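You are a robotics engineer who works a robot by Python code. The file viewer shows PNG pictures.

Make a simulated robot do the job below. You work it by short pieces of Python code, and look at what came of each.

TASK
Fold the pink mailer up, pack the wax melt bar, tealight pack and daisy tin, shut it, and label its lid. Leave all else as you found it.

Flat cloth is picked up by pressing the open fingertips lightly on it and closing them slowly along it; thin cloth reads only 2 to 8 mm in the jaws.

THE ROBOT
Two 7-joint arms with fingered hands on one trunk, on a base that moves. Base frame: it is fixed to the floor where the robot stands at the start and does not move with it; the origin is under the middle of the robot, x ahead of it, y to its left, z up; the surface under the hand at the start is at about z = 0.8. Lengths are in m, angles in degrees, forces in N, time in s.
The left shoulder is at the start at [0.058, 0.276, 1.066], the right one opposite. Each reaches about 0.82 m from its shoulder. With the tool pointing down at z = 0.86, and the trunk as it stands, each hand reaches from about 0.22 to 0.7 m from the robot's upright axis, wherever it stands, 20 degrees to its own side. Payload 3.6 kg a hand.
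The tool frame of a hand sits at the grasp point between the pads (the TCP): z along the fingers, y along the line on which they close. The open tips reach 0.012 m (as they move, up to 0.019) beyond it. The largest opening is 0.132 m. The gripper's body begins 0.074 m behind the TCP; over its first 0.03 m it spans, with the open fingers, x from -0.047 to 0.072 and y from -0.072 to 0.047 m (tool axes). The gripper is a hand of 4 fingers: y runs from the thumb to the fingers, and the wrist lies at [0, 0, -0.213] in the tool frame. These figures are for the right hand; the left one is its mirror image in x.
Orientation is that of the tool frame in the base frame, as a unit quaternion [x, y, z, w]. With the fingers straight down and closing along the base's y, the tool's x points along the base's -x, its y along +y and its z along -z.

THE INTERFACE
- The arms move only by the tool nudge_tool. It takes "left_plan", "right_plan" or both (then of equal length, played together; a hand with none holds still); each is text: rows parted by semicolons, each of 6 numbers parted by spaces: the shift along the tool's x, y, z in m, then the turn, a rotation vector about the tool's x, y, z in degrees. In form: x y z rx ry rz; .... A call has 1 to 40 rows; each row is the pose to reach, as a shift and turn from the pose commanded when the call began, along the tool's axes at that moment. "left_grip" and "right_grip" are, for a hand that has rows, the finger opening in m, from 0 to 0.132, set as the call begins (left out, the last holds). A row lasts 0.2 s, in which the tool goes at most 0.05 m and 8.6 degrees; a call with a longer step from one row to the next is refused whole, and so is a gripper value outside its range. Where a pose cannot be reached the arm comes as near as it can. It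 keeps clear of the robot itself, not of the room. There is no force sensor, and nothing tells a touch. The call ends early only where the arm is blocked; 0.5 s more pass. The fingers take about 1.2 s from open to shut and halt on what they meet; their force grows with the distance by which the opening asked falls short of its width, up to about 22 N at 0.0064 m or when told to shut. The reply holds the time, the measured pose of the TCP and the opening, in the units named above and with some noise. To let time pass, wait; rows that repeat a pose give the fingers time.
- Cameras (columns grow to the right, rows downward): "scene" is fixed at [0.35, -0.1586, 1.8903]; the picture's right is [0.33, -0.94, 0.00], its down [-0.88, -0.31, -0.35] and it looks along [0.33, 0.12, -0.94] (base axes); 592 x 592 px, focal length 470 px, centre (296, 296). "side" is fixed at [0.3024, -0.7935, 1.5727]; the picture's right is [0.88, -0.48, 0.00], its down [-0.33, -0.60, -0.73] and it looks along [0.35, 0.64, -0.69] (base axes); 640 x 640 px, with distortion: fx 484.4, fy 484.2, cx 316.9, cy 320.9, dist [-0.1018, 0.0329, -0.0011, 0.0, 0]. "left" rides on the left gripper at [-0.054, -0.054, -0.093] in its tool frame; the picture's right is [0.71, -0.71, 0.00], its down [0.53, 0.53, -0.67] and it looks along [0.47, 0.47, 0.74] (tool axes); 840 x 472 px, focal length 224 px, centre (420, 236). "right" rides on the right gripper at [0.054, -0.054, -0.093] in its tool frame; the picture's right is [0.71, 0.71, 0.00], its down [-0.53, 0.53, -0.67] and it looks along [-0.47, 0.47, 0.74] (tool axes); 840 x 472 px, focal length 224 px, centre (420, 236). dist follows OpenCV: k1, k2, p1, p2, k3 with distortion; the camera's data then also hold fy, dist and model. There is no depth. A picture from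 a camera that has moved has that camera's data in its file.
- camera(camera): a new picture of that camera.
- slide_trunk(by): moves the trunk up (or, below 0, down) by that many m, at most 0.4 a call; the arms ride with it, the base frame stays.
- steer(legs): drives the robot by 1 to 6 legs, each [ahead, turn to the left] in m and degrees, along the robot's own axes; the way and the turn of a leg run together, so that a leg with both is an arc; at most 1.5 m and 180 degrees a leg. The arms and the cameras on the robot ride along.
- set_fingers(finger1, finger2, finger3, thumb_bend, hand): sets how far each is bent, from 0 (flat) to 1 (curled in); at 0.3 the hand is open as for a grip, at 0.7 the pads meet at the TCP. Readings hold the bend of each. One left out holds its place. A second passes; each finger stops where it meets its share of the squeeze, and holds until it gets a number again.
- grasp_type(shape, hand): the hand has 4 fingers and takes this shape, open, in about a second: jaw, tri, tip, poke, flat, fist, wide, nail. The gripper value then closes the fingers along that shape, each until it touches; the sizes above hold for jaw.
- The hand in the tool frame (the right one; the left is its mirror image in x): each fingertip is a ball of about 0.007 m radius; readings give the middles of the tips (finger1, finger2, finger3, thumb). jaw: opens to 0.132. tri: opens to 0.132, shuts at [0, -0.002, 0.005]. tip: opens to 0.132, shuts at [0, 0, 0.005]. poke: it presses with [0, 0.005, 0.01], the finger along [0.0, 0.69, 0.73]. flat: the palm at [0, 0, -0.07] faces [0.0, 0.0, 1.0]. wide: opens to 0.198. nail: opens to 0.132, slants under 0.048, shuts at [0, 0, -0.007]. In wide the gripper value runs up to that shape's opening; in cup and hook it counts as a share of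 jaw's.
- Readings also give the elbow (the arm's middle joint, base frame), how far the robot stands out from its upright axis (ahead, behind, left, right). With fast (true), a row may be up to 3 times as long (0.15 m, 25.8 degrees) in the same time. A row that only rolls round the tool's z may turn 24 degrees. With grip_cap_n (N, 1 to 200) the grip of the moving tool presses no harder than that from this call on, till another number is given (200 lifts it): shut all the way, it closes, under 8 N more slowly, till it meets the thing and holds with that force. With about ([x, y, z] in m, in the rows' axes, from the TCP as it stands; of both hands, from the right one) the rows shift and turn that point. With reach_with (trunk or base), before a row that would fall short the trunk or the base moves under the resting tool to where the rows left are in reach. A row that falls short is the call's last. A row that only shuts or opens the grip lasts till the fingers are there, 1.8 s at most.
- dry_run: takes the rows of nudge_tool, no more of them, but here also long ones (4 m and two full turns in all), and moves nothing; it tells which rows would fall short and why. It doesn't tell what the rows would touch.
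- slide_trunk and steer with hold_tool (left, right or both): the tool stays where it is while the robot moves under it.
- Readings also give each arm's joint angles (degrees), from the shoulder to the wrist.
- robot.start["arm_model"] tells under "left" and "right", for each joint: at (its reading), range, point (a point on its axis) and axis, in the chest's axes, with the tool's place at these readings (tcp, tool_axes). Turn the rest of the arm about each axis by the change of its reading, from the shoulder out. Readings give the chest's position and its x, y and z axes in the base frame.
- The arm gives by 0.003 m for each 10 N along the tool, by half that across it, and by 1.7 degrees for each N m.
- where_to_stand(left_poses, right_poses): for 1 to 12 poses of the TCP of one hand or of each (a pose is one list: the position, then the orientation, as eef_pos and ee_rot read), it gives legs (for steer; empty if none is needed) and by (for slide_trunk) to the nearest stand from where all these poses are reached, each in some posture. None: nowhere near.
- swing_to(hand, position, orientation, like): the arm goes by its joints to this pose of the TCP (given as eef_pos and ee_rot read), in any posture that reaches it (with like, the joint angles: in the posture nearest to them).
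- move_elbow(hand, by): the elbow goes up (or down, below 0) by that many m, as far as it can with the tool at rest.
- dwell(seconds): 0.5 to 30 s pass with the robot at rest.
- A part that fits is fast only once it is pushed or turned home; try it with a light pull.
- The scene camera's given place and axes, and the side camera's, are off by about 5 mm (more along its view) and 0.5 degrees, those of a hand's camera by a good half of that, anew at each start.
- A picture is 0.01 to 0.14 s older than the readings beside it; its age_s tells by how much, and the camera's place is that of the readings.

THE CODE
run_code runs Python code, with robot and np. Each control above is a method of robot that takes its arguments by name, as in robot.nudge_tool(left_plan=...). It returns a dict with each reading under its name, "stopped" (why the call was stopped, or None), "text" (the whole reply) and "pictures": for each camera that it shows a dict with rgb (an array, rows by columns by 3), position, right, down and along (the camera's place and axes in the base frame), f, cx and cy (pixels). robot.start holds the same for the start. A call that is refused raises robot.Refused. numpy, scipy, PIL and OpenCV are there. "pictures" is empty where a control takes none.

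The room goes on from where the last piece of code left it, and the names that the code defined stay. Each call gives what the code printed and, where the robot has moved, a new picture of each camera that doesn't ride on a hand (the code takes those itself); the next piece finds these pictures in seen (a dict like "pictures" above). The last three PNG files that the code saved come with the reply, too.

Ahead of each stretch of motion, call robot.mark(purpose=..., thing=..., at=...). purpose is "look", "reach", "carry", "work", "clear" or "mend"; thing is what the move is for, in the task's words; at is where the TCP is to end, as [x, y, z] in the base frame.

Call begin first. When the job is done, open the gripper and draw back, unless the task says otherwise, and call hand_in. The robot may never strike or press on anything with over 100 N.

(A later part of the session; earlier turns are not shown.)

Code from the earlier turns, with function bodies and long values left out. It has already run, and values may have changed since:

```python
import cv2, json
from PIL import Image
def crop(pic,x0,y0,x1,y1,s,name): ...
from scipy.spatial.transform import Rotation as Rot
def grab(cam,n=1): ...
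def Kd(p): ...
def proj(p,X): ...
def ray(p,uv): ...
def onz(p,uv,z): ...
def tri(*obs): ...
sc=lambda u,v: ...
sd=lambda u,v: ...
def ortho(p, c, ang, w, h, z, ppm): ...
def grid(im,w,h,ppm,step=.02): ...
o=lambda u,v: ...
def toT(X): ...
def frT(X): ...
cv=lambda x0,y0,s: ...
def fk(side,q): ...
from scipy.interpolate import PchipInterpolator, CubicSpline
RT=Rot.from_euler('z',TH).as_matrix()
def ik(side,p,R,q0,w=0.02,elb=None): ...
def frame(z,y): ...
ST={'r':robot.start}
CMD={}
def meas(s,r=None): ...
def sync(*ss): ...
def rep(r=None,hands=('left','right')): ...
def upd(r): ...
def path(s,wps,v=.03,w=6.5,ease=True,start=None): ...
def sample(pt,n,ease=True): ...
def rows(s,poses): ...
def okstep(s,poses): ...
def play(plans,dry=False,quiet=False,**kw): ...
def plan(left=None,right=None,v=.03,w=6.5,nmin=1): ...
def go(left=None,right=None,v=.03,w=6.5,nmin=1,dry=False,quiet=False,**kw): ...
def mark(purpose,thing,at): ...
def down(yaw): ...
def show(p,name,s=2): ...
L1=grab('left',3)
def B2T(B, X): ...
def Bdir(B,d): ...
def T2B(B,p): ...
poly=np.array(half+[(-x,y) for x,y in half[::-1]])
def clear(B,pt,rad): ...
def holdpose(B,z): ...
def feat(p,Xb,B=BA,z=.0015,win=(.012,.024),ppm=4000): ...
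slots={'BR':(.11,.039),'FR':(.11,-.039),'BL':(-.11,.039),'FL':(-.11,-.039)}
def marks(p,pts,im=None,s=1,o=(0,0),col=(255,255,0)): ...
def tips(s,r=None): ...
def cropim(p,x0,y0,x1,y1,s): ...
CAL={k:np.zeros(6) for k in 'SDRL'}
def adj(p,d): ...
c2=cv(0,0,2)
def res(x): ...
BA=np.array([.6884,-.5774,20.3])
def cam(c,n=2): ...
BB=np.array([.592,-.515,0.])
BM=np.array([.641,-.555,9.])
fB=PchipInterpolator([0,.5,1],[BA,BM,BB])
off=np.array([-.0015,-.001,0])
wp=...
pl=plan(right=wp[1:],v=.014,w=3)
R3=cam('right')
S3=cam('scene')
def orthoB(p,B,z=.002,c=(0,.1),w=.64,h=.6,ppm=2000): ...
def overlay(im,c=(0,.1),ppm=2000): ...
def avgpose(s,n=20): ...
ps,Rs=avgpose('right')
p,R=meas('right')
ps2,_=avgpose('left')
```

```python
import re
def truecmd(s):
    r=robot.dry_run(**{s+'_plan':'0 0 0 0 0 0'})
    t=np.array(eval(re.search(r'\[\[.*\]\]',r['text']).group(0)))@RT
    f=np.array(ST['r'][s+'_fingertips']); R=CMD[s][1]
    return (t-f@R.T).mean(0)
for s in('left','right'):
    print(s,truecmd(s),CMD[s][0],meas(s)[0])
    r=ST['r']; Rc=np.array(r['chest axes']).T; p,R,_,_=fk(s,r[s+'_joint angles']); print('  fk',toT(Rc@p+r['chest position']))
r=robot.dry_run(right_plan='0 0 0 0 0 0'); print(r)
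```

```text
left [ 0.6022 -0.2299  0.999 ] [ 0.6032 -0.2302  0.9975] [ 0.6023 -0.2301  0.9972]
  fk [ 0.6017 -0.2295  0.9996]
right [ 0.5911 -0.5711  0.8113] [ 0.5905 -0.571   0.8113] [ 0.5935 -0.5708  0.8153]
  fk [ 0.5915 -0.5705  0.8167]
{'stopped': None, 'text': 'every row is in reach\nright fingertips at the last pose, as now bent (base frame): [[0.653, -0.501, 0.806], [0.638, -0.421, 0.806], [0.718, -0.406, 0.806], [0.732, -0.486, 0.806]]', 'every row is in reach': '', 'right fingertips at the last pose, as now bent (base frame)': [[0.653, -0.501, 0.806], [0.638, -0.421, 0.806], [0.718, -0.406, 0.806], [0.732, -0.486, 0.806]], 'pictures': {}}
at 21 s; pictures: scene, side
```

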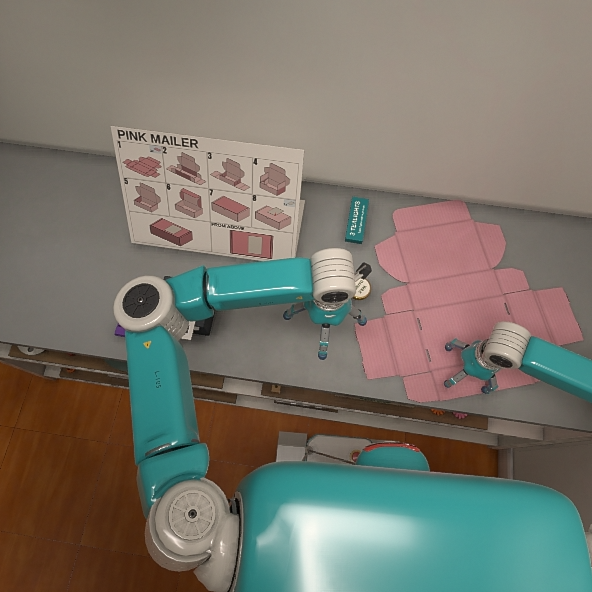

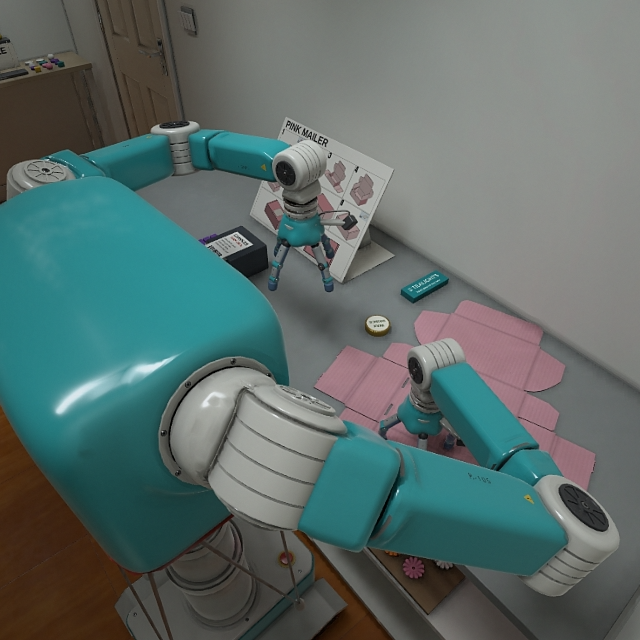

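```python
BA=np.array([.6848,-.5763,18.8])
p,R=holdpose(BA,.0085); p0,R0_=CMD['right']
mark('mend','pink mailer',p)
go(right=[(p0+[.004,-.002,.012],R0_),(p+[-.008,.004,.02],R),(p+[0,0,.008],R),(p,R)],v=.02,w=5)
print(ST['r']['right_fingertips'],ST['r']['chest position'],truecmd('right'),meas('left')[0])
R4=cam('right'); crop(R4,320,230,540,330,7,'a.png'); show(R4,'b.png')
```

```text
TEXT ["right joints allow a turn about the tool's z of: [330.0, -70.0]"]
right p [ 0.7034 -0.6284  0.8154] err mm [ 0.8 -0.   6.9] rot err [0.4 0.2 0. ] w 0.0996 q [50.6, 50.0, -63.1, 86.3, 69.7, -77.5, -105.6] elbow [ 0.498 -0.823  1.098]
[[0.0576, -0.0005, 0.0054], [-0.0003, 0.059, 0.005], [-0.0558, 0.0001, 0.0056], [-0.0002, -0.0565, 0.0049]] [0.2746, -0.3246, 1.2089] [ 0.7037 -0.6281  0.8082] [ 0.6021 -0.2295  0.997 ]
at 23 s; pictures: scene, side, a.png, b.png
```

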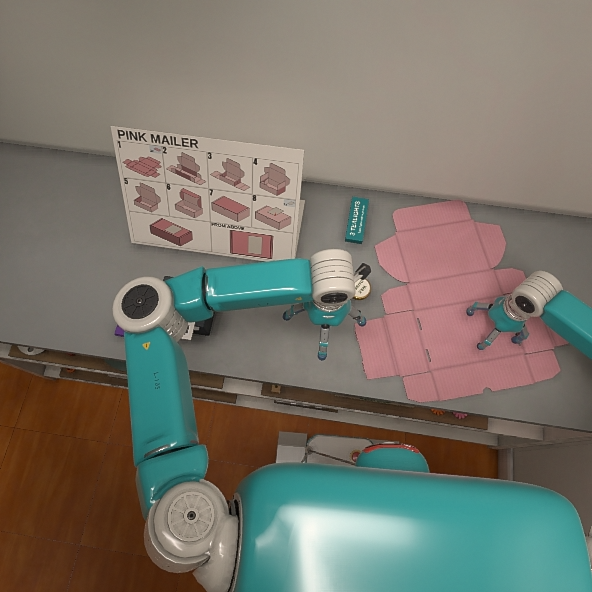

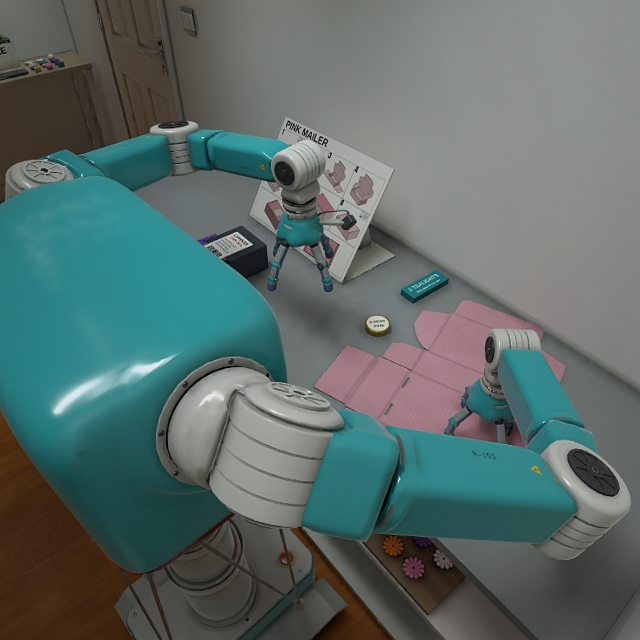

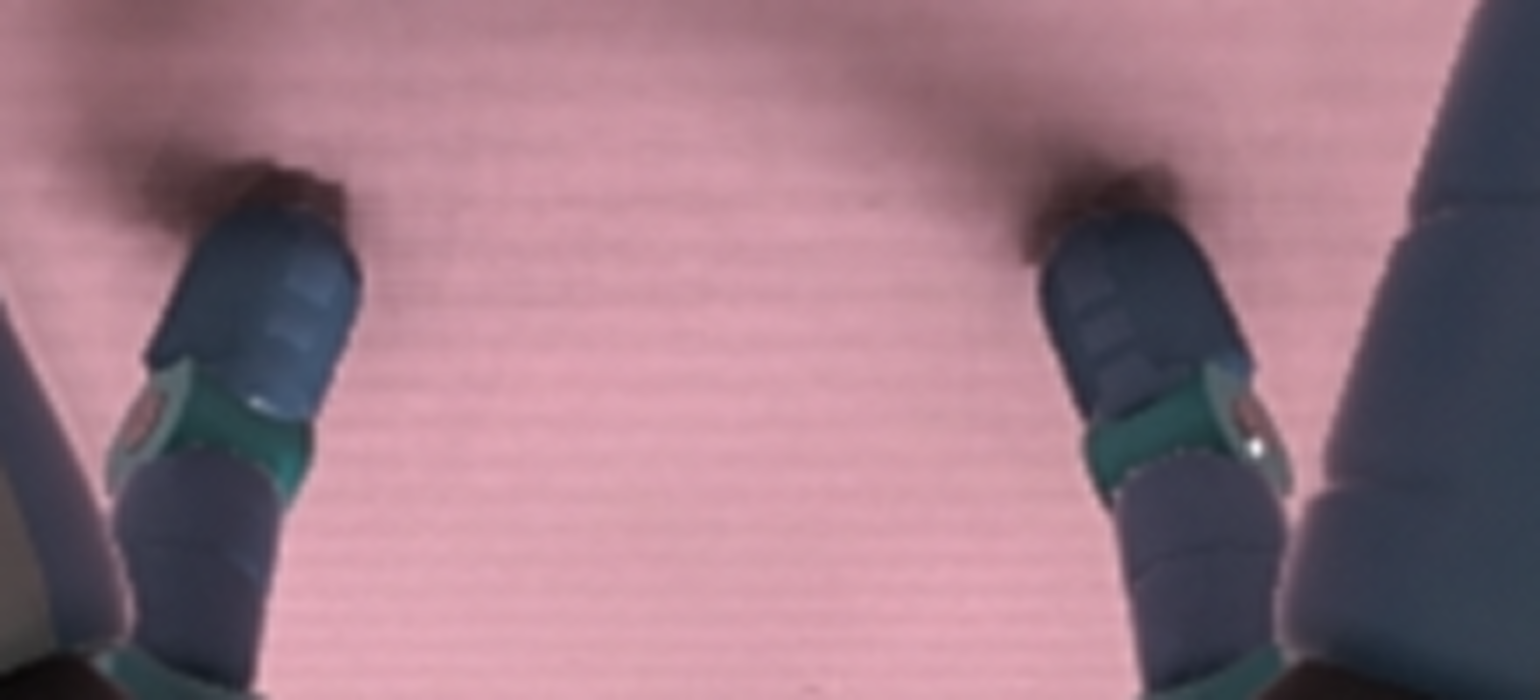

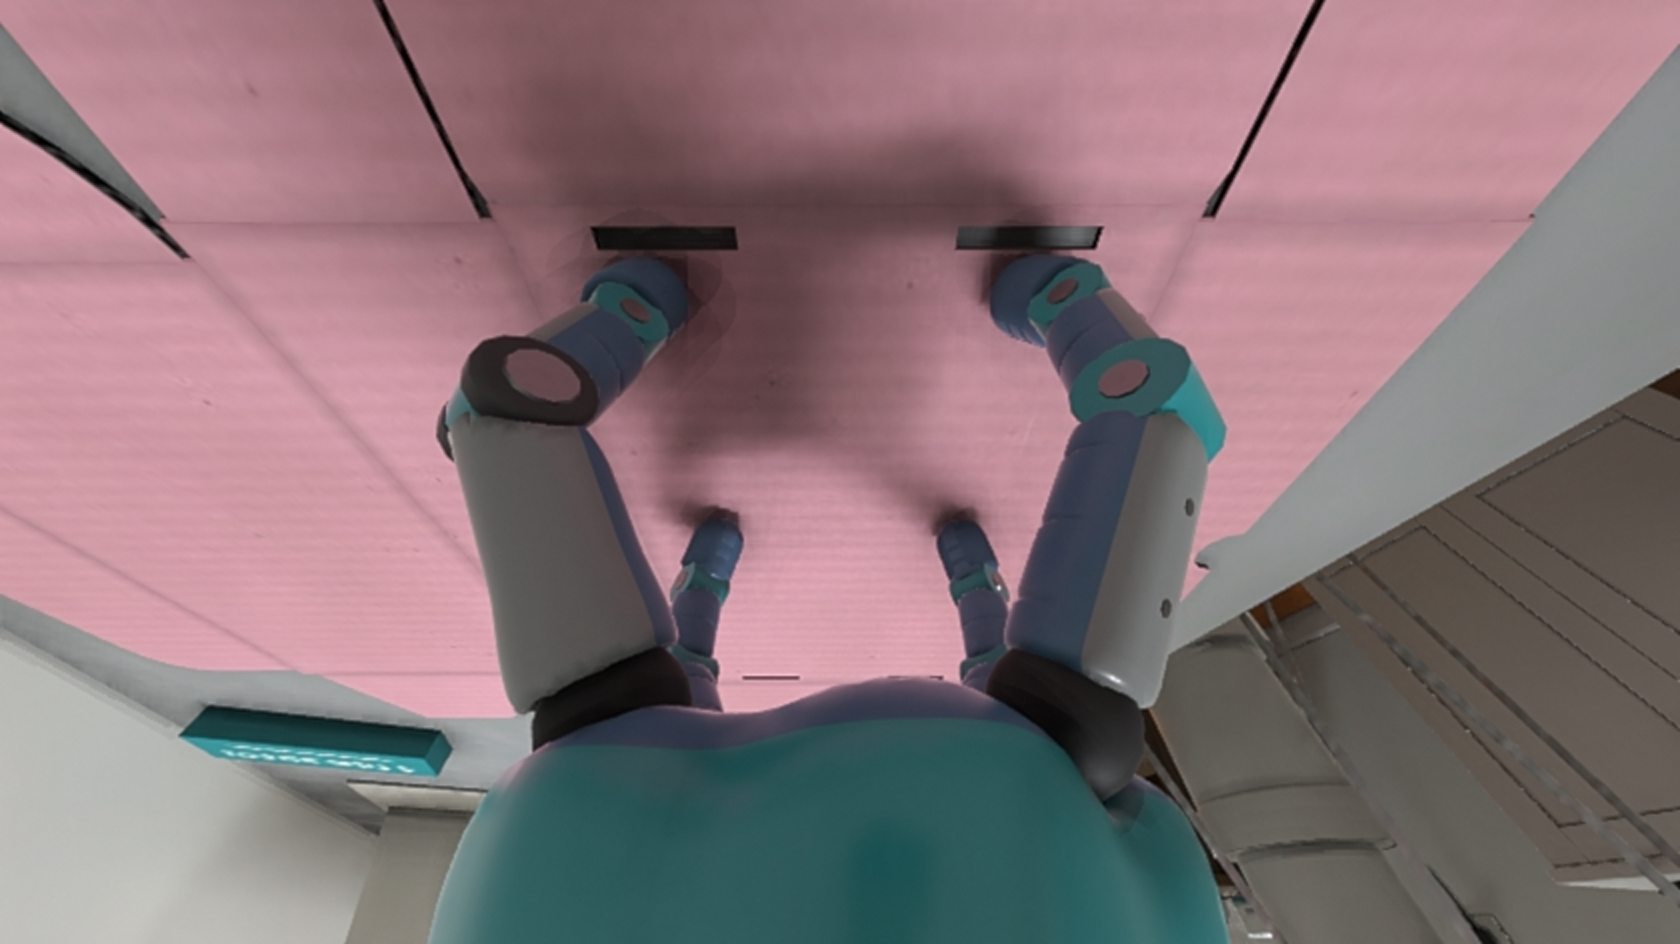

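```python
BM=np.array([.640,-.555,9.])
fB=PchipInterpolator([0,.5,1],[BA,BM,BB])
mark('work','pink mailer',holdpose(fB(.25),.015)[0])
go(right=[holdpose(fB(.25),.0085)],v=.008)
print(ST['r']['right_fingertips'])
R4=cam('right'); show(R4,'a.png')
```

```text
TEXT ["right joints allow a turn about the tool's z of: [330.0, -80.0]"]
right p [ 0.6826 -0.6213  0.8154] err mm [ 6.7 -0.3  6.9] rot err [-0.2  0.1  0.5] w 0.0996 q [48.8, 51.4, -63.0, 92.7, 67.7, -78.6, -96.5] elbow [ 0.489 -0.828  1.098]
[[0.0577, -0.0002, 0.005], [-0.0003, 0.059, 0.005], [-0.0577, 0.0002, 0.0055], [-0.0002, -0.0565, 0.0049]]
at 24 s; pictures: scene, side, a.png
```

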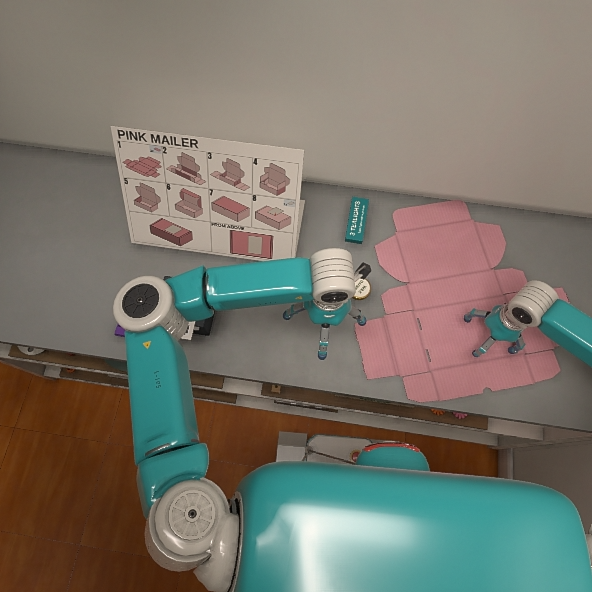

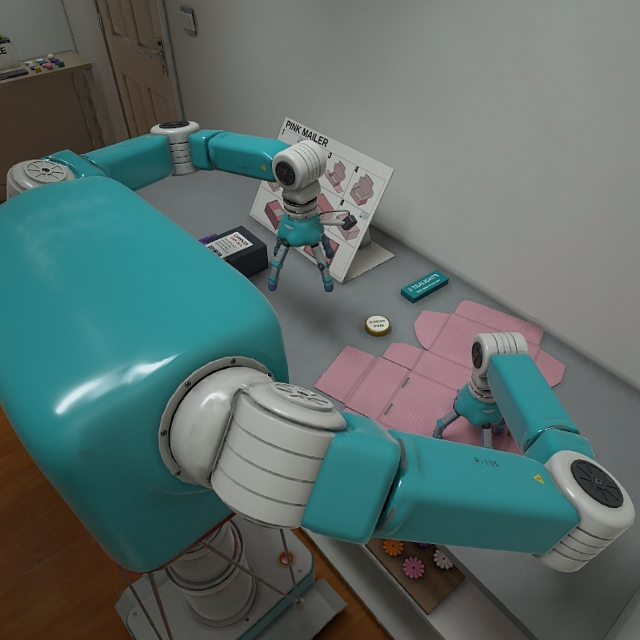

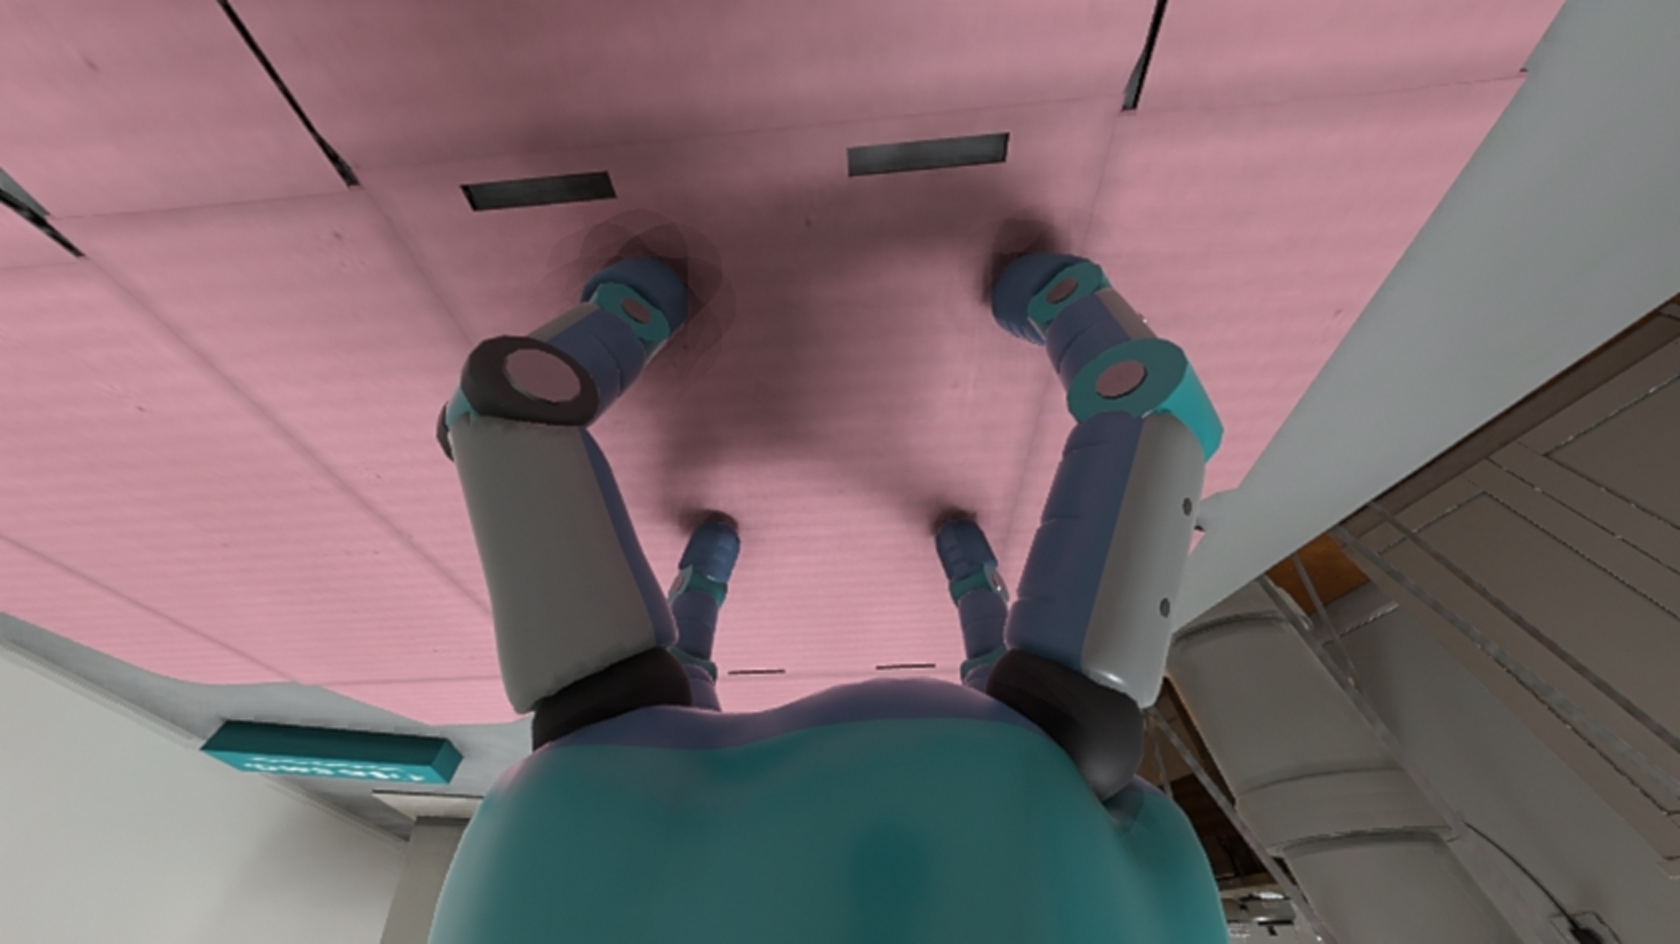

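```python
from scipy.optimize import minimize_scalar
gx,gy=np.meshgrid(np.arange(-.27,.27,.01),np.arange(-.15,.365,.01)); G=np.c_[gx.ravel(),gy.ravel()]
G=np.array([g for g in G if cv2.pointPolygonTest((poly*1000).astype(np.float32),(g[0]*1000,g[1]*1000),False)>0]); print(G.mean(0),len(G)*1e-4)
def simpull(B,cp,pts,n=30):
    B=np.array(B,float); out=[]
    cur=B2T(B,cp)[:2]
    for tgt in pts:
        for q in np.linspace(cur,tgt,n+1)[1:]:
            d=T2B(B,np.r_[q,.8])[:2]-cp; rel=G-cp
            f=lambda w:np.sum(np.hypot(d[0]-w*rel[:,1],d[1]+w*rel[:,0]))
            w=minimize_scalar(f,bounds=(-.1,.1),method='bounded',options={'xatol':1e-7}).x
            vv=np.c_[d[0]-w*rel[:,1],d[1]+w*rel[:,0]]; F=(vv/np.linalg.norm(vv,axis=1)[:,None]).mean(0)
            B[2]+=np.degrees(w); B[:2]=0; B[:2]=q-B2T(B,cp)[:2]; out.append(np.r_[B,F,clear(B,(.753,-.307),.03)])
        cur=np.array(tgt)
    return np.array(out)
S4=cam('scene',3)
for k in('BL','FL'): print(feat(S4,slots[k],BA,z=.003)[1])
cp=np.array([.190,.0805]); print(B2T(BA,cp),B2T(BB,cp))
for pts in ([B2T(BB,cp)[:2]],[(.74,-.735),B2T(BB,cp)[:2]],[(.76,-.70),B2T(BB,cp)[:2]],[(.68,-.69)]):
    o_=simpull(BA,cp,pts); print(pts,'\n',o_[::10],o_[-1],o_[:,5].min())
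```

```text
[0.     0.0743] 0.18680000000000002
(np.float64(-110.0), np.float64(39.4))
(np.float64(-109.8), np.float64(-39.4))
[ 0.8222 -0.7302  0.8   ] [ 0.6725 -0.705   0.8   ]
[array([ 0.6725, -0.705 ])] 
 [[ 0.682  -0.5736 17.999  -0.6013 -0.4933  0.022 ]
 [ 0.6554 -0.5476  9.8898 -0.4502 -0.5617  0.0073]
 [ 0.6315 -0.5249  1.6376 -0.3022 -0.6049  0.0004]] [ 0.6117 -0.5078 -5.8227 -0.1561 -0.6259  0.0001] -0.00037186981154113327
[(0.74, -0.735), array([ 0.6725, -0.705 ])] 
 [[ 0.6833 -0.5754 18.3518 -0.3621 -0.5902  0.0234]
 [ 0.6684 -0.5668 13.8597 -0.2839 -0.6086  0.0204]
 [ 0.6543 -0.5592  9.3611 -0.1961 -0.622   0.0197]
 [ 0.6412 -0.5516  4.9323 -0.6177 -0.4843  0.0202]
 [ 0.6314 -0.5355  1.0217 -0.5461 -0.5213  0.0123]
 [ 0.6221 -0.5201 -2.9309 -0.472  -0.5534  0.0055]] [ 0.6141 -0.5071 -6.5212 -0.4046 -0.5775  0.0006] 0.0005673643972525615
[(0.76, -0.7), array([ 0.6725, -0.705 ])] 
 [[ 0.6836 -0.5745 18.4682 -0.8526 -0.3081  0.0224]
 [ 0.6722 -0.5566 15.0876 -0.8069 -0.3507  0.0086]
 [ 0.6616 -0.5392 11.6151 -0.7559 -0.3929 -0.004 ]
 [ 0.6511 -0.5231  7.9496 -0.169  -0.6248 -0.0139]
 [ 0.637  -0.5166  3.1809 -0.067  -0.6297 -0.0112]
 [ 0.6234 -0.5114 -1.5555  0.0415 -0.6259 -0.0062]] [ 0.6116 -0.5079 -5.787   0.1436 -0.6143  0.0001] -0.014068803843587909
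[(0.68, -0.69)] 
 [[ 0.6821 -0.5731 18.0374 -0.7068 -0.4289  0.0215]
 [ 0.6569 -0.5429 10.2897 -0.5738 -0.5077  0.0019]
 [ 0.6344 -0.5156  2.3671 -0.4254 -0.5706 -0.0105]] [ 0.6159 -0.4939 -4.8715 -0.2969 -0.606  -0.0162] -0.016184283277385657
at 24 s; pictures: none, as the robot has not moved
```

```python
mark('reach','pink mailer',B2T(BA,(-.2,.09,.012)))
r=upd(robot.grasp_type(shape='poke',hand='left')); print(r['left_fingertips'],r['left_bend'],r['left_gripper_width'])
L2=cam('left'); show(L2,'a.png'); D2=cam('side',4); crop(D2,255,160,375,310,8,'b.png'); S2=cam('scene',4); crop(S2,270,240,390,370,8,'c.png')
```

```text
[[-0.0174, -0.0004, -0.0245], [-0.0006, 0.0191, -0.024], [0.0169, 0.0004, -0.0241], [-0.0006, -0.0013, 0.0057]] [0.77, 0.76, 0.76, 0.88] 0.0
at 26 s; pictures: scene, side, a.png, b.png, c.png
```

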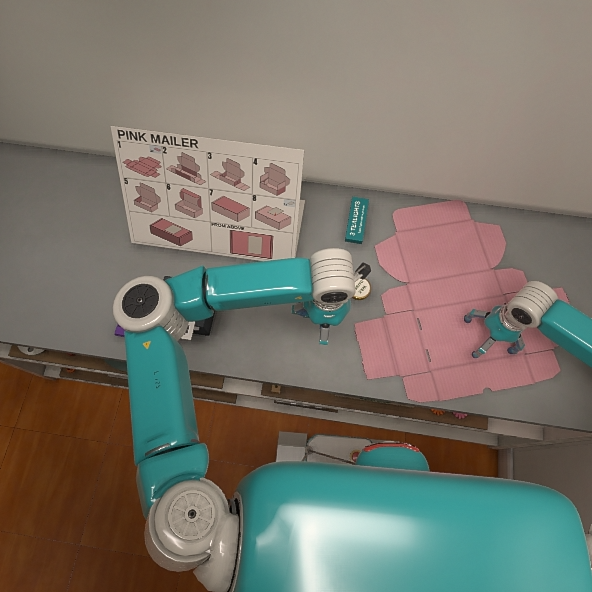

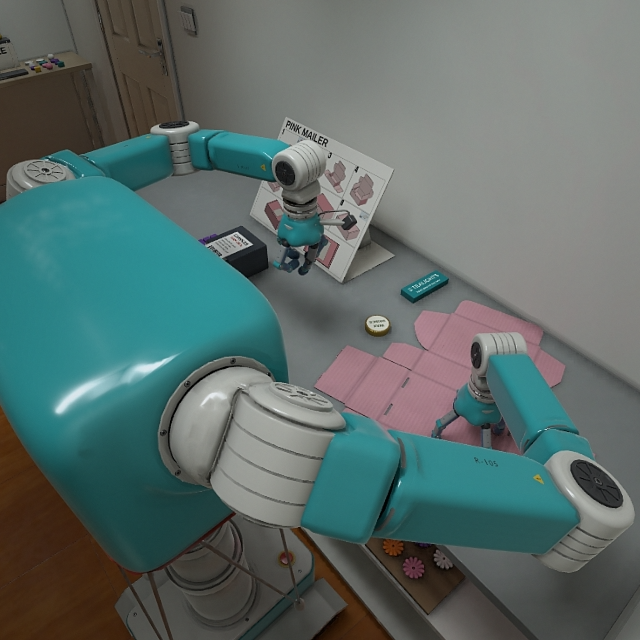

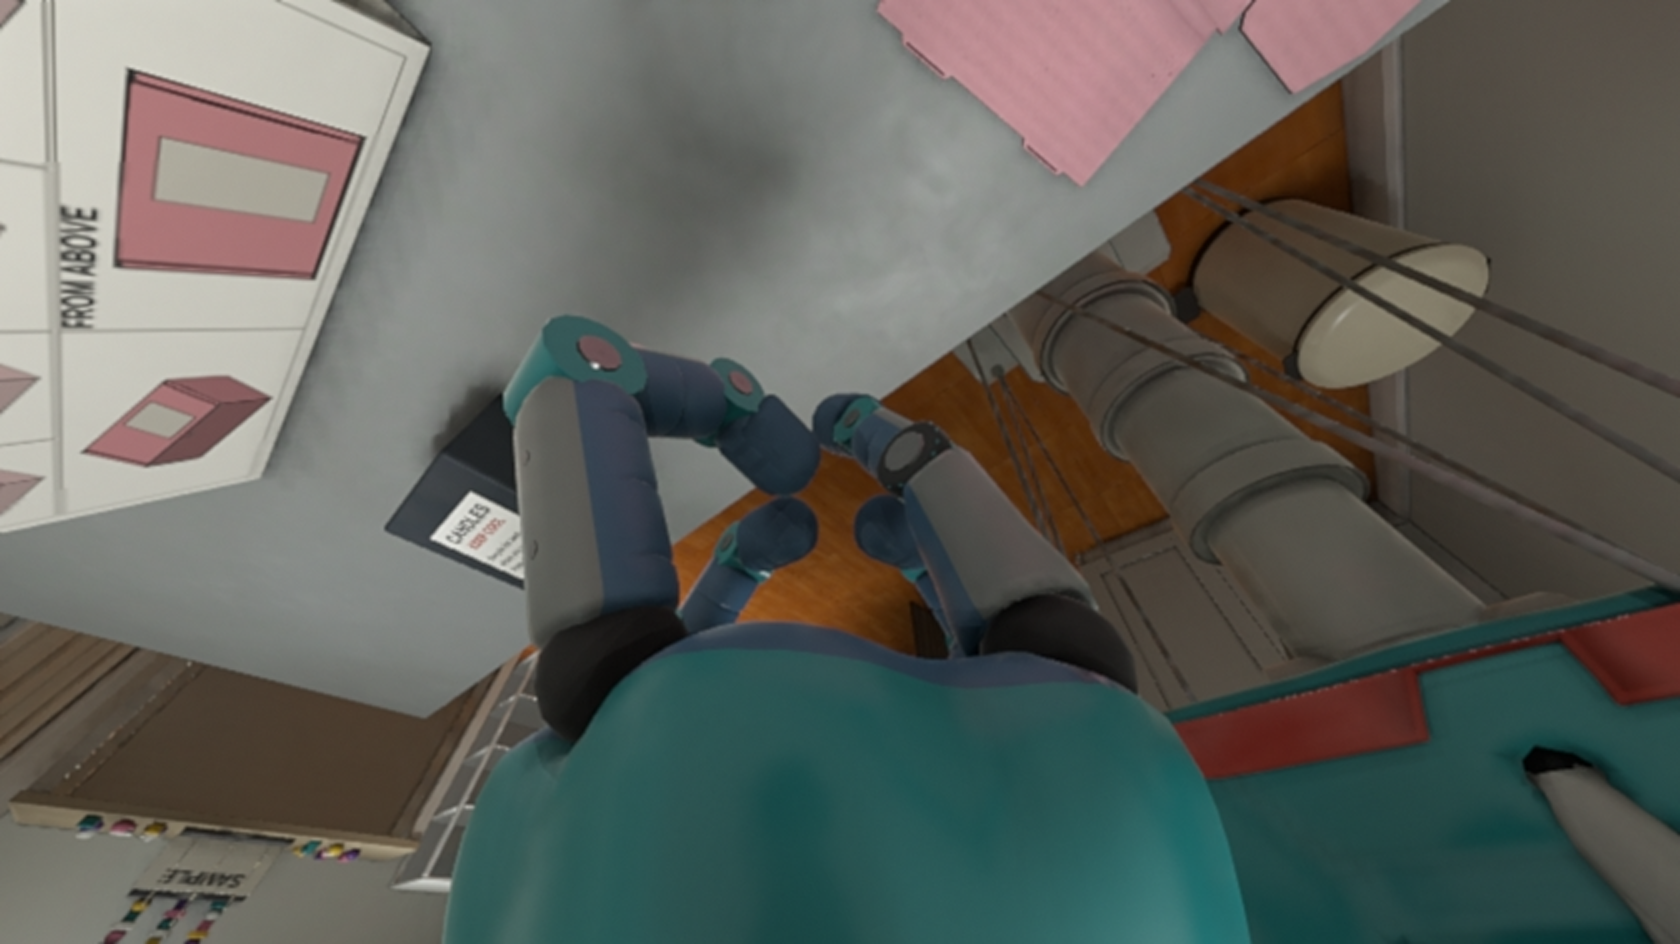

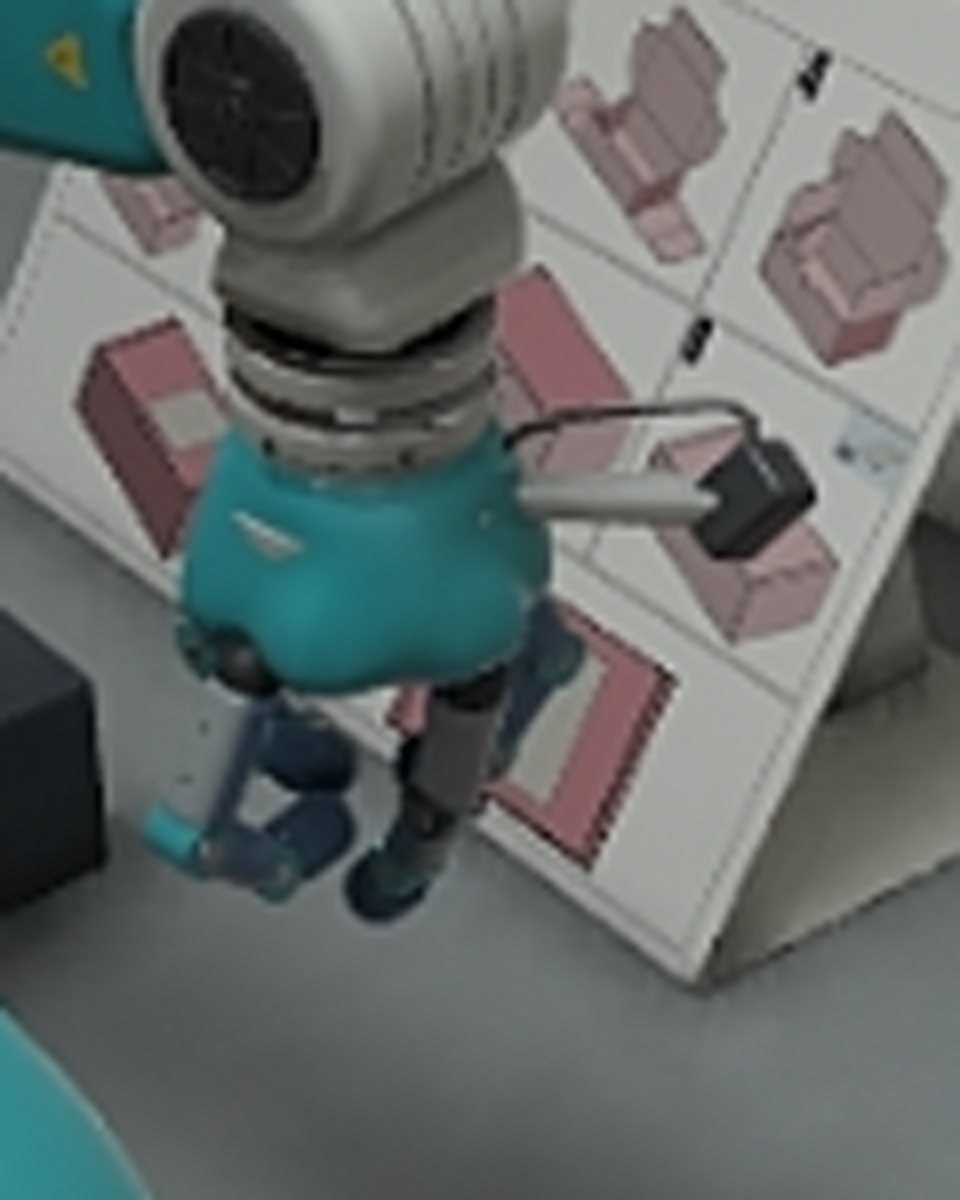

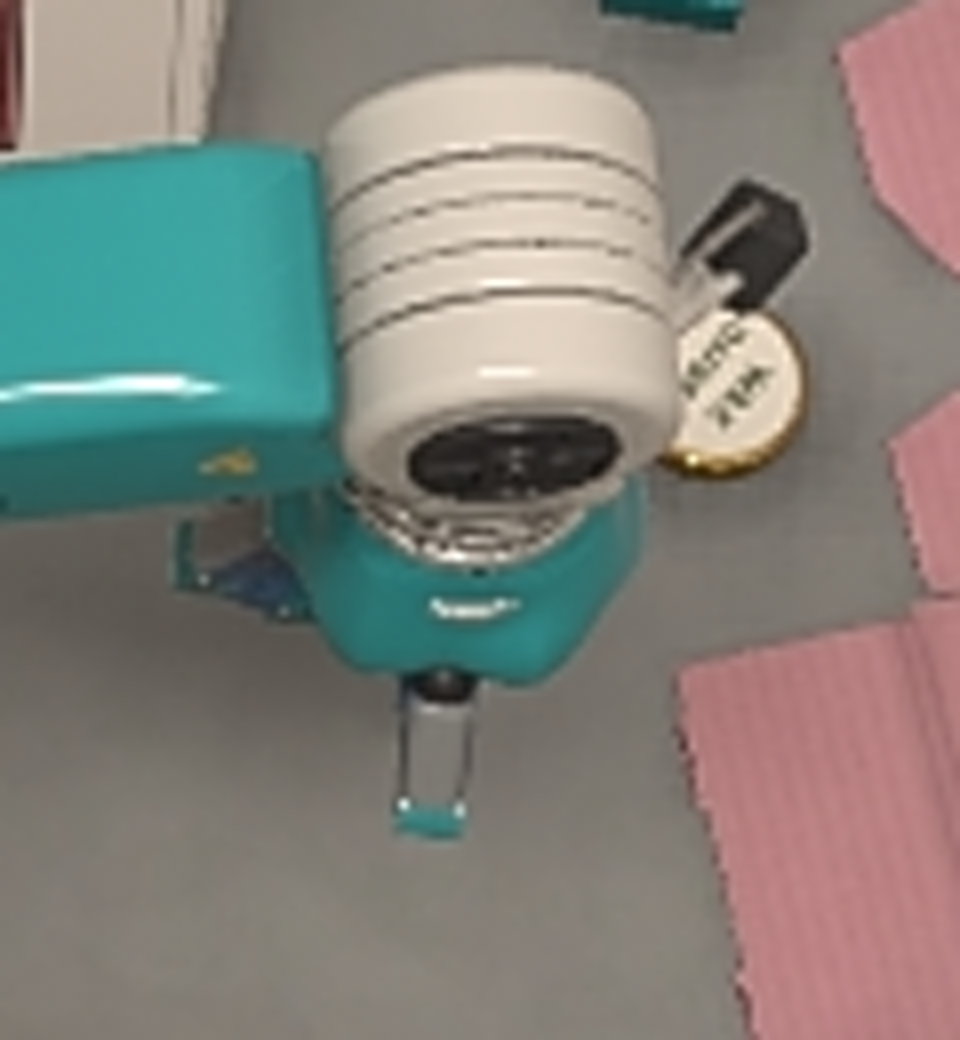

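```python
def toolray(p,s,r,uv):
    c,v=ray(p,uv); P0=np.array(r[s+'_eef_pos']); R=Rot.from_quat(r[s+'_ee_rot']).as_matrix()
    return R.T@(c-P0),R.T@v
def pin(p,s,r,uv,ax,val):
    c,v=toolray(p,s,r,uv); return c+v*(val-c[ax])/v[ax]
L1c=adj(L1,CAL['L']); r=ST['r']
for nm,p,l in [('open',L1c,[((573,344),1),((584,236),1),((1096,343),0),((1095,236),0)]),('poke',L2,[((598,352),1),((740,380),1),((905,451),0),((851,418),0)])]:
    for uv,ax in l: print(nm,ax,pin(p,'left',r,c2(*uv),ax,-.0075))
for uv,ax in [((1121,377),1),((1062,290),1),((542,373),0),((635,310),0)]: print('r .1',pin(R4,'right',r,c2(*uv),ax,-.0075 if ax else .0075))
```

```text
open 1 [-0.0587 -0.0075 -0.0366]
open 1 [-0.0691 -0.0075 -0.0092]
open 0 [-0.0075 -0.0607 -0.039 ]
open 0 [-0.0075 -0.0711 -0.0147]
poke 1 [-0.0568 -0.0075 -0.0349]
poke 1 [-0.0343 -0.0075 -0.0159]
poke 0 [-0.0075 -0.0269 -0.0325]
poke 0 [-0.0075 -0.0136 -0.0085]
r .1 [ 0.0595 -0.0075 -0.0384]
r .1 [ 0.0618 -0.0075 -0.0104]
r .1 [ 0.0075 -0.0639 -0.0427]
r .1 [ 0.0075 -0.0605 -0.017 ]
at 26 s; pictures: none, as the robot has not moved
```

```python
ZH=.0015
def rotH(axis,pt,deg):
    M=np.eye(4); R=Rot.from_rotvec(np.array(axis,float)*np.radians(deg)).as_matrix(); M[:3,:3]=R; pt=np.array(pt,float); M[:3,3]=pt-R@pt; return M
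def mir(p): return [(-x,y) for x,y in p[::-1]]
rect=lambda x0,x1,y0,y1:[(x0,y0),(x1,y0),(x1,y1),(x0,y1)]
earF=[(.1135,-.143),(.16,-.142),(.184,-.129),(.184,-.078),(.1135,-.078)]; earB=[(x,-y) for x,y in earF[::-1]]
wing=[(.105,.149),(.13,.158),(.15,.18),(.168,.212),(.168,.263),(.105,.287)]
inn=[(.195,-.0705),(.265,-.068),(.265,.068),(.195,.0705)]
PG={'base':rect(-.116,.116,-.0746,.0746),'f':rect(-.1135,.1135,-.146,-.0746),'b':rect(-.1135,.1135,.0746,.146),'lid':rect(-.105,.105,.146,.2925),'tuck':rect(-.101,.101,.2925,.36),
 'eFR':earF,'eFL':mir(earF),'eBR':earB,'eBL':mir(earB),'wR':wing,'wL':mir(wing),'oR':rect(.116,.188,-.0746,.0746),'oL':rect(-.188,-.116,-.0746,.0746),
 'sR':rect(.188,.195,-.0705,.0705),'sL':rect(-.195,-.188,-.0705,.0705),'iR':inn,'iL':mir(inn)}
HG={'f':('base',(-1,0,0),(0,-.0746)),'b':('base',(1,0,0),(0,.0746)),'lid':('b',(1,0,0),(0,.146)),'tuck':('lid',(1,0,0),(0,.2925))}
for s_,g in(('R',1),('L',-1)):
    for k,par,x in(('eF','f',.1135),('eB','b',.1135),('w','lid',.105),('o','base',.116),('s','o'+s_,.188),('i','s'+s_,.195)): HG[k+s_]=(par,(0,-g,0),(g*x,0))
def boxT(B,ang,tilt=None):
    M=np.eye(4); M[:3,0]=Bdir(B,(1,0,0)); M[:3,1]=Bdir(B,(0,1,0)); M[:3,3]=B2T(B,(0,0,0))
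    if tilt: M=rotH((0,-1,0),(.4945,0,.8),tilt)@M
    T={'base':M}
    for k,(par,ax,pt) in HG.items(): T[k]=T[par]@rotH(ax,pt+(ZH,),ang.get(k,0))
    return T
def ppt(T,k,x,y,z=0): return (T[k]@[x,y,ZH+z,1])[:3]
def finger(tip,dist=0):
    # joints (r,z) of a finger from its tip and distal direction (deg, + = inward)
    a=np.radians(dist); dip=np.array(tip)+.017*np.array([np.sin(a),-np.cos(a)]); b=np.array([.037,-.083]); d=dip-b; L=min(np.linalg.norm(d),.0799); u=d/np.linalg.norm(d)
    x=(L*L+.051**2-.029**2)/(2*L); h=np.sqrt(max(.051**2-x*x,0)); return [b,b+u*x+h*np.array([u[1],-u[0]]),dip,np.array(tip)]
CURL=[(.037,-.083),(.057,-.035),(.034,-.016),(.018,-.024)]; POKE=[(.037,-.083),(.027,-.0325),(.0136,-.0085),(.0013,.0057)]
def hand(side,shape,w=.132):
    g=1 if side=='right' else -1
    dirs={'f1':(g,0),'f2':(0,1),'f3':(-g,0),'th':(0,-1)}; out=[]
    for k,d in dirs.items():
        if shape=='poke': J=POKE if k=='th' else CURL
        elif shape=='tip' and k in('f1','f3'): J=[(.037,-.083),(.068,-.042),(.086,-.02),(.096,-.006)]
        else:
            ww=w[k] if isinstance(w,dict) else w
            J=finger((ww/2+.007,.005),-12 if ww>.125 else 0)
        J=np.array(J)
        for i in range(3):
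            for t in np.linspace(0,1,(9,6,5)[i])[1:]:
                q=J[i]+(J[i+1]-J[i])*t; out.append((k+('tip' if i==2 and t==1 else 'pmd'[i]),d[0]*q[0],d[1]*q[0],q[1],.007 if i==2 else .008))
    for a in range(8): out.append(('palm',.025*np.cos(a*np.pi/4),.025*np.sin(a*np.pi/4),-.098,.024))
    for z in(-.12,-.14,-.16): out.append(('neck',0,0,z,.037))
    out+=[('wrist',0,0,-.185,.045),('wrist',0,0,-.213,.06),('cam',g*.06,-.06,-.102,.018),('cam',g*.045,-.045,-.112,.01),('cam',g*.033,-.033,-.118,.01)]
    return [o[0] for o in out],np.array([o[1:4] for o in out]),np.array([o[4] for o in out])
def pdist(T,k,X):
    L=(X-T[k][:3,3])@T[k][:3,:3]; P_=np.array(PG[k]); Q=np.roll(P_,-1,0); e=Q-P_
    d=L[:,None,:2]-P_[None]; t=np.clip((d*e).sum(2)/(e*e).sum(1),0,1); dd=np.linalg.norm(d-t[...,None]*e,axis=2).min(1)
    cr=e[None,:,0]*d[...,1]-e[None,:,1]*d[...,0]; dd[(cr>=0).all(1)|(cr<=0).all(1)]=0
    return np.hypot(dd,L[:,2]-ZH)-ZH
OBST={'tin':((.723,-.337,.8),(.783,-.277,.818)),'tea':((.878,-.301,.8),(1.007,-.257,.818)),'disp':((.58,.028,.8),(.695,.153,.876)),'table':((.4945,-1,.77),(1.06,.8,.8)),'wall':((-1,-2,0),(2,-.975,2)),'card':((.79,-.146,.8),(1.,.29,1.06))}
def clearance(H,pose,T,skip=(),other=None):
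    nm,P_,r=H; X=pose[0]+P_@pose[1].T; res=[]
    ds={k:pdist(T,k,X)-r for k in PG} if T else {}
    for k,(lo,hi) in OBST.items(): ds[k]=np.linalg.norm(np.maximum(np.maximum(np.array(lo)-X,X-np.array(hi)),0),axis=1)-r
    if other is not None:
        (n2,P2,r2),p2=other; X2=p2[0]+P2@p2[1].T; ds['other']=(np.linalg.norm(X[:,None]-X2[None],axis=2)-r2[None]).min(1)-r
    for k,d in ds.items():
        d=d.copy()
        for a,b in skip:
            if b==k or b=='*': d[[n.startswith(a) for n in nm]]=9
        i=d.argmin(); res.append((round(d[i]*1000,1),nm[i],k))
    return sorted(res)
def fmt(res,n=3): return ' '.join('%s/%s:%.0f'%(b,c,a) for a,b,c in res[:n])
def ori(head,pitch,roll=0):
    """tool z at heading/pitch below horizontal; roll 0: thumb underneath (tool y up/forward)"""
    h,p=np.radians([head,pitch]); z=np.array([np.cos(p)*np.cos(h),np.cos(p)*np.sin(h),-np.sin(p)]); y=np.array([np.sin(p)*np.cos(h),np.sin(p)*np.sin(h),np.cos(p)])
    return frame(z,y)@Rot.from_euler('z',roll,degrees=True).as_matrix()
def attip(tip,R,loc): return (np.array(tip)-R@np.array(loc),R)
PK=np.array([0,-.0013,.0057])
HLp=hand('left','poke'); HRj=hand('right','jaw',.1)
def chest():
    r=ST['r']; return toT(r['chest position']),RT.T@np.array(r['chest axes']).T
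def ikT(s,pose,q0=None):
    c,Rc=chest(); q,e=ik(s,Rc.T@(pose[0]-c),Rc.T@pose[1],np.array(ST['r'][s+'_joint angles'] if q0 is None else q0,float)); return q,e,Rc@fk(s,q)[2][3]+c
hold=holdpose(BB,.015)
for hd,pt,ro in [(-20,55,0),(-45,55,0),(-45,55,-15),(-45,55,15),(-45,45,15),(-45,45,25),(-60,45,30),(-60,40,45),(-60,50,20)]:
    R=ori(hd,pt,ro); print(hd,pt,ro)
    for th in(0,20,60,90,115):
        T=boxT(BB,{'f':th}); ps=attip(ppt(T,'f',-.07,-.136,-.0095),R,PK)
        print('   ',th,fmt(clearance(HLp,ps,T,skip=[('thtip','f'),('thd','f')],other=(HRj,hold))),end='')
        if th in(0,115):
            for q0 in(None,[60,30,-50,110,80,-60,0]):
                q,e,E=ikT('left',ps,q0); print(' |',np.round(q).astype(int),round(e),end='')
        print()
```

```text
-20 55 0
    0 thm/f:-1 f3m/eFL:2 f2m/table:30 | [  83  -11 -116  103 -147   79  -50] 0 | [ 28   0 -85 104  -7 -93  71] 0
    20 f3m/f:-1 f3m/eFL:2 thtip/table:33
    60 f3m/f:-4 f3m/eFL:2 thtip/table:45
    90 f3m/f:3 f3m/eFL:7 thtip/base:54
    115 f3m/f:8 f3m/eFL:11 f1m/other:50 | [  90    1 -105  106 -141   74  -63] 0 | [ 42   1 -75 106   7 -96  69] 0
-45 55 0
    0 thm/f:-4 f3m/eFL:4 f3m/table:17 | [  85   -3 -119  110 -159   64  -66] 0 | [ 26   8 -80 110   2 -79  44] 0
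    20 thm/f:1 f3m/eFL:8 f3m/table:31
    60 f3d/f:2 f3m/eFL:8 thtip/table:45
    90 f3m/f:1 f3m/eFL:8 thtip/base:54
    115 f3m/f:4 f3m/eFL:11 thtip/base:51 | [  91    9 -108  110 -148   56  -82] 0 | [ 42   9 -71 110  18 -82  44] 0
-45 55 -15
    0 f3m/f:-6 f3m/eFL:-3 f3m/table:20 | [  80   -1 -116  110 -160   66  -57] 0 | [ 21   7 -76 110  -1 -79  53] 0
    20 f3m/f:-3 f3m/eFL:-0 f3m/table:31
    60 f3d/f:-4 f3m/eFL:-1 thtip/table:45
    90 f3m/f:-6 f3m/eFL:-0 thtip/base:54
    115 f3m/f:-1 f3m/eFL:4 thtip/base:51 | [  86   11 -105  111 -148   59  -72] 0 | [ 37   7 -68 110  16 -83  54] 0
-45 55 15
    0 thm/f:-6 thm/eFL:11 f3m/table:16 | [  90   -6 -122  109 -159   61  -74] 0 | [ 31   9 -84 110   4 -78  35] 0
    20 thm/f:-1 thm/eFL:14 f3m/table:33
    60 f3d/f:6 f3m/eFL:17 thtip/table:45
    90 f3d/f:7 f3m/eFL:17 thtip/base:54
    115 f3m/f:10 f3m/eFL:19 thtip/base:51 | [  96    7 -112  110 -148   53  -90] 0 | [ 46  10 -74 111  20 -80  34] 0
-45 45 15
    0 thm/f:-2 f3m/eFL:10 f3m/table:18 | [ 105  -22 -132  109 -163   66  -46] 9 | [ 19  11 -81 112 -10 -68  30] 0
    20 thm/f:2 f3m/eFL:13 thtip/table:33
    60 f3d/f:3 f3m/eFL:13 thtip/table:45
    90 f3d/f:5 f3m/eFL:13 thtip/base:54
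    115 f3m/f:8 f3m/eFL:16 thtip/base:51 | [  90    8 -113  113 -163   60  -86] 6 | [ 35  12 -73 114   6 -73  29] 0
-45 45 25
    0 thm/f:-4 thm/eFL:7 f3m/table:19 | [ 105  -22 -132  109 -163   66  -56] 9 | [ 24  12 -84 112 -10 -69  25] 0
    20 thm/f:1 thm/eFL:10 thtip/table:33
    60 f3d/f:5 thm/eFL:17 thtip/table:45
    90 f3d/f:8 f3m/eFL:19 thtip/base:54
    115 thm/f:9 thm/eFL:22 thtip/base:51 | [  90    8 -113  113 -163   60  -95] 6 | [ 38  13 -75 114   7 -73  23] 0
-60 45 30
    0 thm/f:-10 thp/eFL:-6 f3m/table:17 | [   7   11  -60  111 -163   59  148] 22 | [ 26  17 -81 112   4 -58   3] 0
    20 thm/f:-6 thp/eFL:-3 thtip/table:33
    60 thm/f:2 thm/eFL:5 thtip/table:45
    90 thm/f:4 thm/eFL:10 thtip/base:54
    115 thm/f:4 thm/eFL:13 thtip/base:51 | [  17    5  -54  112 -163   71  152] 0 | [ 41  18 -73 113  21 -61   3] 0
-60 40 45
    0 thm/f:-9 thp/eFL:-8 f3m/table:23 | [ -27  -12  -39  110 -163   58   82] 13 | [ 25  19 -82 112  -1 -52  -9] 0
    20 thp/f:-8 thp/eFL:-8 thtip/table:33
    60 thm/f:-1 thp/eFL:-0 thtip/table:45
    90 thm/f:1 thm/eFL:5 thtip/base:54
    115 thm/f:2 thm/eFL:8 f1m/table:49 | [  16    8  -55  113 -163   63  137] 0 | [ 40  20 -75 114  16 -55  -9] 0
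-60 50 20
    0 thm/f:-9 thp/eFL:-1 f3m/table:14 | [  53   15  -96  111 -163   60 -143] 14 | [ 29  15 -81 112   9 -64  13] 0
    20 thm/f:-4 thp/eFL:2 f3m/table:32
    60 thm/f:3 thm/eFL:9 thtip/table:45
    90 thm/f:5 thm/eFL:14 thtip/base:54
    115 thm/f:6 thm/eFL:16 thtip/base:51 | [  95   12 -116  112 -163   41  -99] 0 | [ 44  16 -73 112  26 -66  13] 0
at 26 s; pictures: none, as the robot has not moved
```

```python
def fkT(s,q):
    c,Rc=chest(); p,R,pts,_=fk(s,q); return Rc@p+c,Rc@R,pts@Rc.T+c
qL=np.array(ST['r']['left_joint angles'])
for tipp,R in [(B2T(BA,(-.20,.092,.07)),ori(-45,70,0)),(B2T(BA,(-.20,.092,.09)),ori(-45,55,0)),(B2T(BA,(-.20,.092,.12)),ori(-45,45,0))]:
    ps=attip(tipp,R,PK); q,e,E=ikT('left',ps,[70,20,-60,90,70,-70,0]); print(np.round(q),e,E)
    a=fkT('left',qL)[0]; b=ps[0]
    for t in np.linspace(0,1,7):
        p,RR,pts=fkT('left',qL+(q-qL)*t); d=p-a; u=(b-a)/np.linalg.norm(b-a); print('   ',p,round(np.linalg.norm(d-u*np.clip(d@u,0,np.linalg.norm(b-a))),3),pts[5])
```

```text
[ 64.  18. -66.  79.  57. -71.  22.] 0.005104455103140096 [ 0.5128 -0.0537  1.0882]
    [ 0.6034 -0.2286  0.9987] 0.0 [ 0.6035 -0.2287  1.2116]
    [ 0.5487 -0.358   1.0277] 0.139 [ 0.6177 -0.2408  1.1914]
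    [ 0.5651 -0.4478  1.1132] 0.245 [ 0.6299 -0.2532  1.17  ]
    [ 0.6621 -0.477   1.1628] 0.291 [ 0.6398 -0.2659  1.1474]
    [ 0.7681 -0.4538  1.1129] 0.258 [ 0.6474 -0.2788  1.124 ]
    [ 0.7927 -0.4056  0.987 ] 0.149 [ 0.6526 -0.292   1.1001]
    [ 0.7069 -0.3568  0.8758] 0.0 [ 0.6554 -0.3053  1.0758]
[ 54.  23. -60.  93.  44. -64.  25.] 0.009473040540563936 [ 0.4851 -0.0136  1.0527]
    [ 0.6034 -0.2286  0.9987] 0.0 [ 0.6035 -0.2287  1.2116]
    [ 0.5434 -0.3492  1.0225] 0.132 [ 0.6104 -0.235   1.1892]
    [ 0.5446 -0.4323  1.1042] 0.232 [ 0.6157 -0.2414  1.166 ]
    [ 0.623  -0.4599  1.1626] 0.274 [ 0.6193 -0.248   1.1424]
    [ 0.7242 -0.4406  1.1326] 0.245 [ 0.6211 -0.2549  1.1184]
    [ 0.766  -0.3991  1.0195] 0.144 [ 0.6212 -0.262   1.0941]
    [ 0.7059 -0.3558  0.8954] 0.0 [ 0.6195 -0.2694  1.0698]
[ 48.  24. -54. 100.  37. -61.  24.] 0.01169786117674241 [0.4633 0.0031 1.0299]
    [ 0.6034 -0.2286  0.9987] 0.0 [ 0.6035 -0.2287  1.2116]
    [ 0.5402 -0.3462  1.0216] 0.13 [ 0.606  -0.2323  1.1889]
    [ 0.5336 -0.4256  1.1043] 0.227 [ 0.6072 -0.2357  1.1661]
    [ 0.6023 -0.4501  1.1701] 0.267 [ 0.607  -0.239   1.1433]
    [ 0.6999 -0.4303  1.1534] 0.236 [ 0.6056 -0.2423  1.1205]
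    [ 0.75   -0.392   1.0511] 0.139 [ 0.6029 -0.2455  1.0979]
    [ 0.7052 -0.3551  0.925 ] 0.0 [ 0.5988 -0.2487  1.0755]
at 26 s; pictures: none, as the robot has not moved
```

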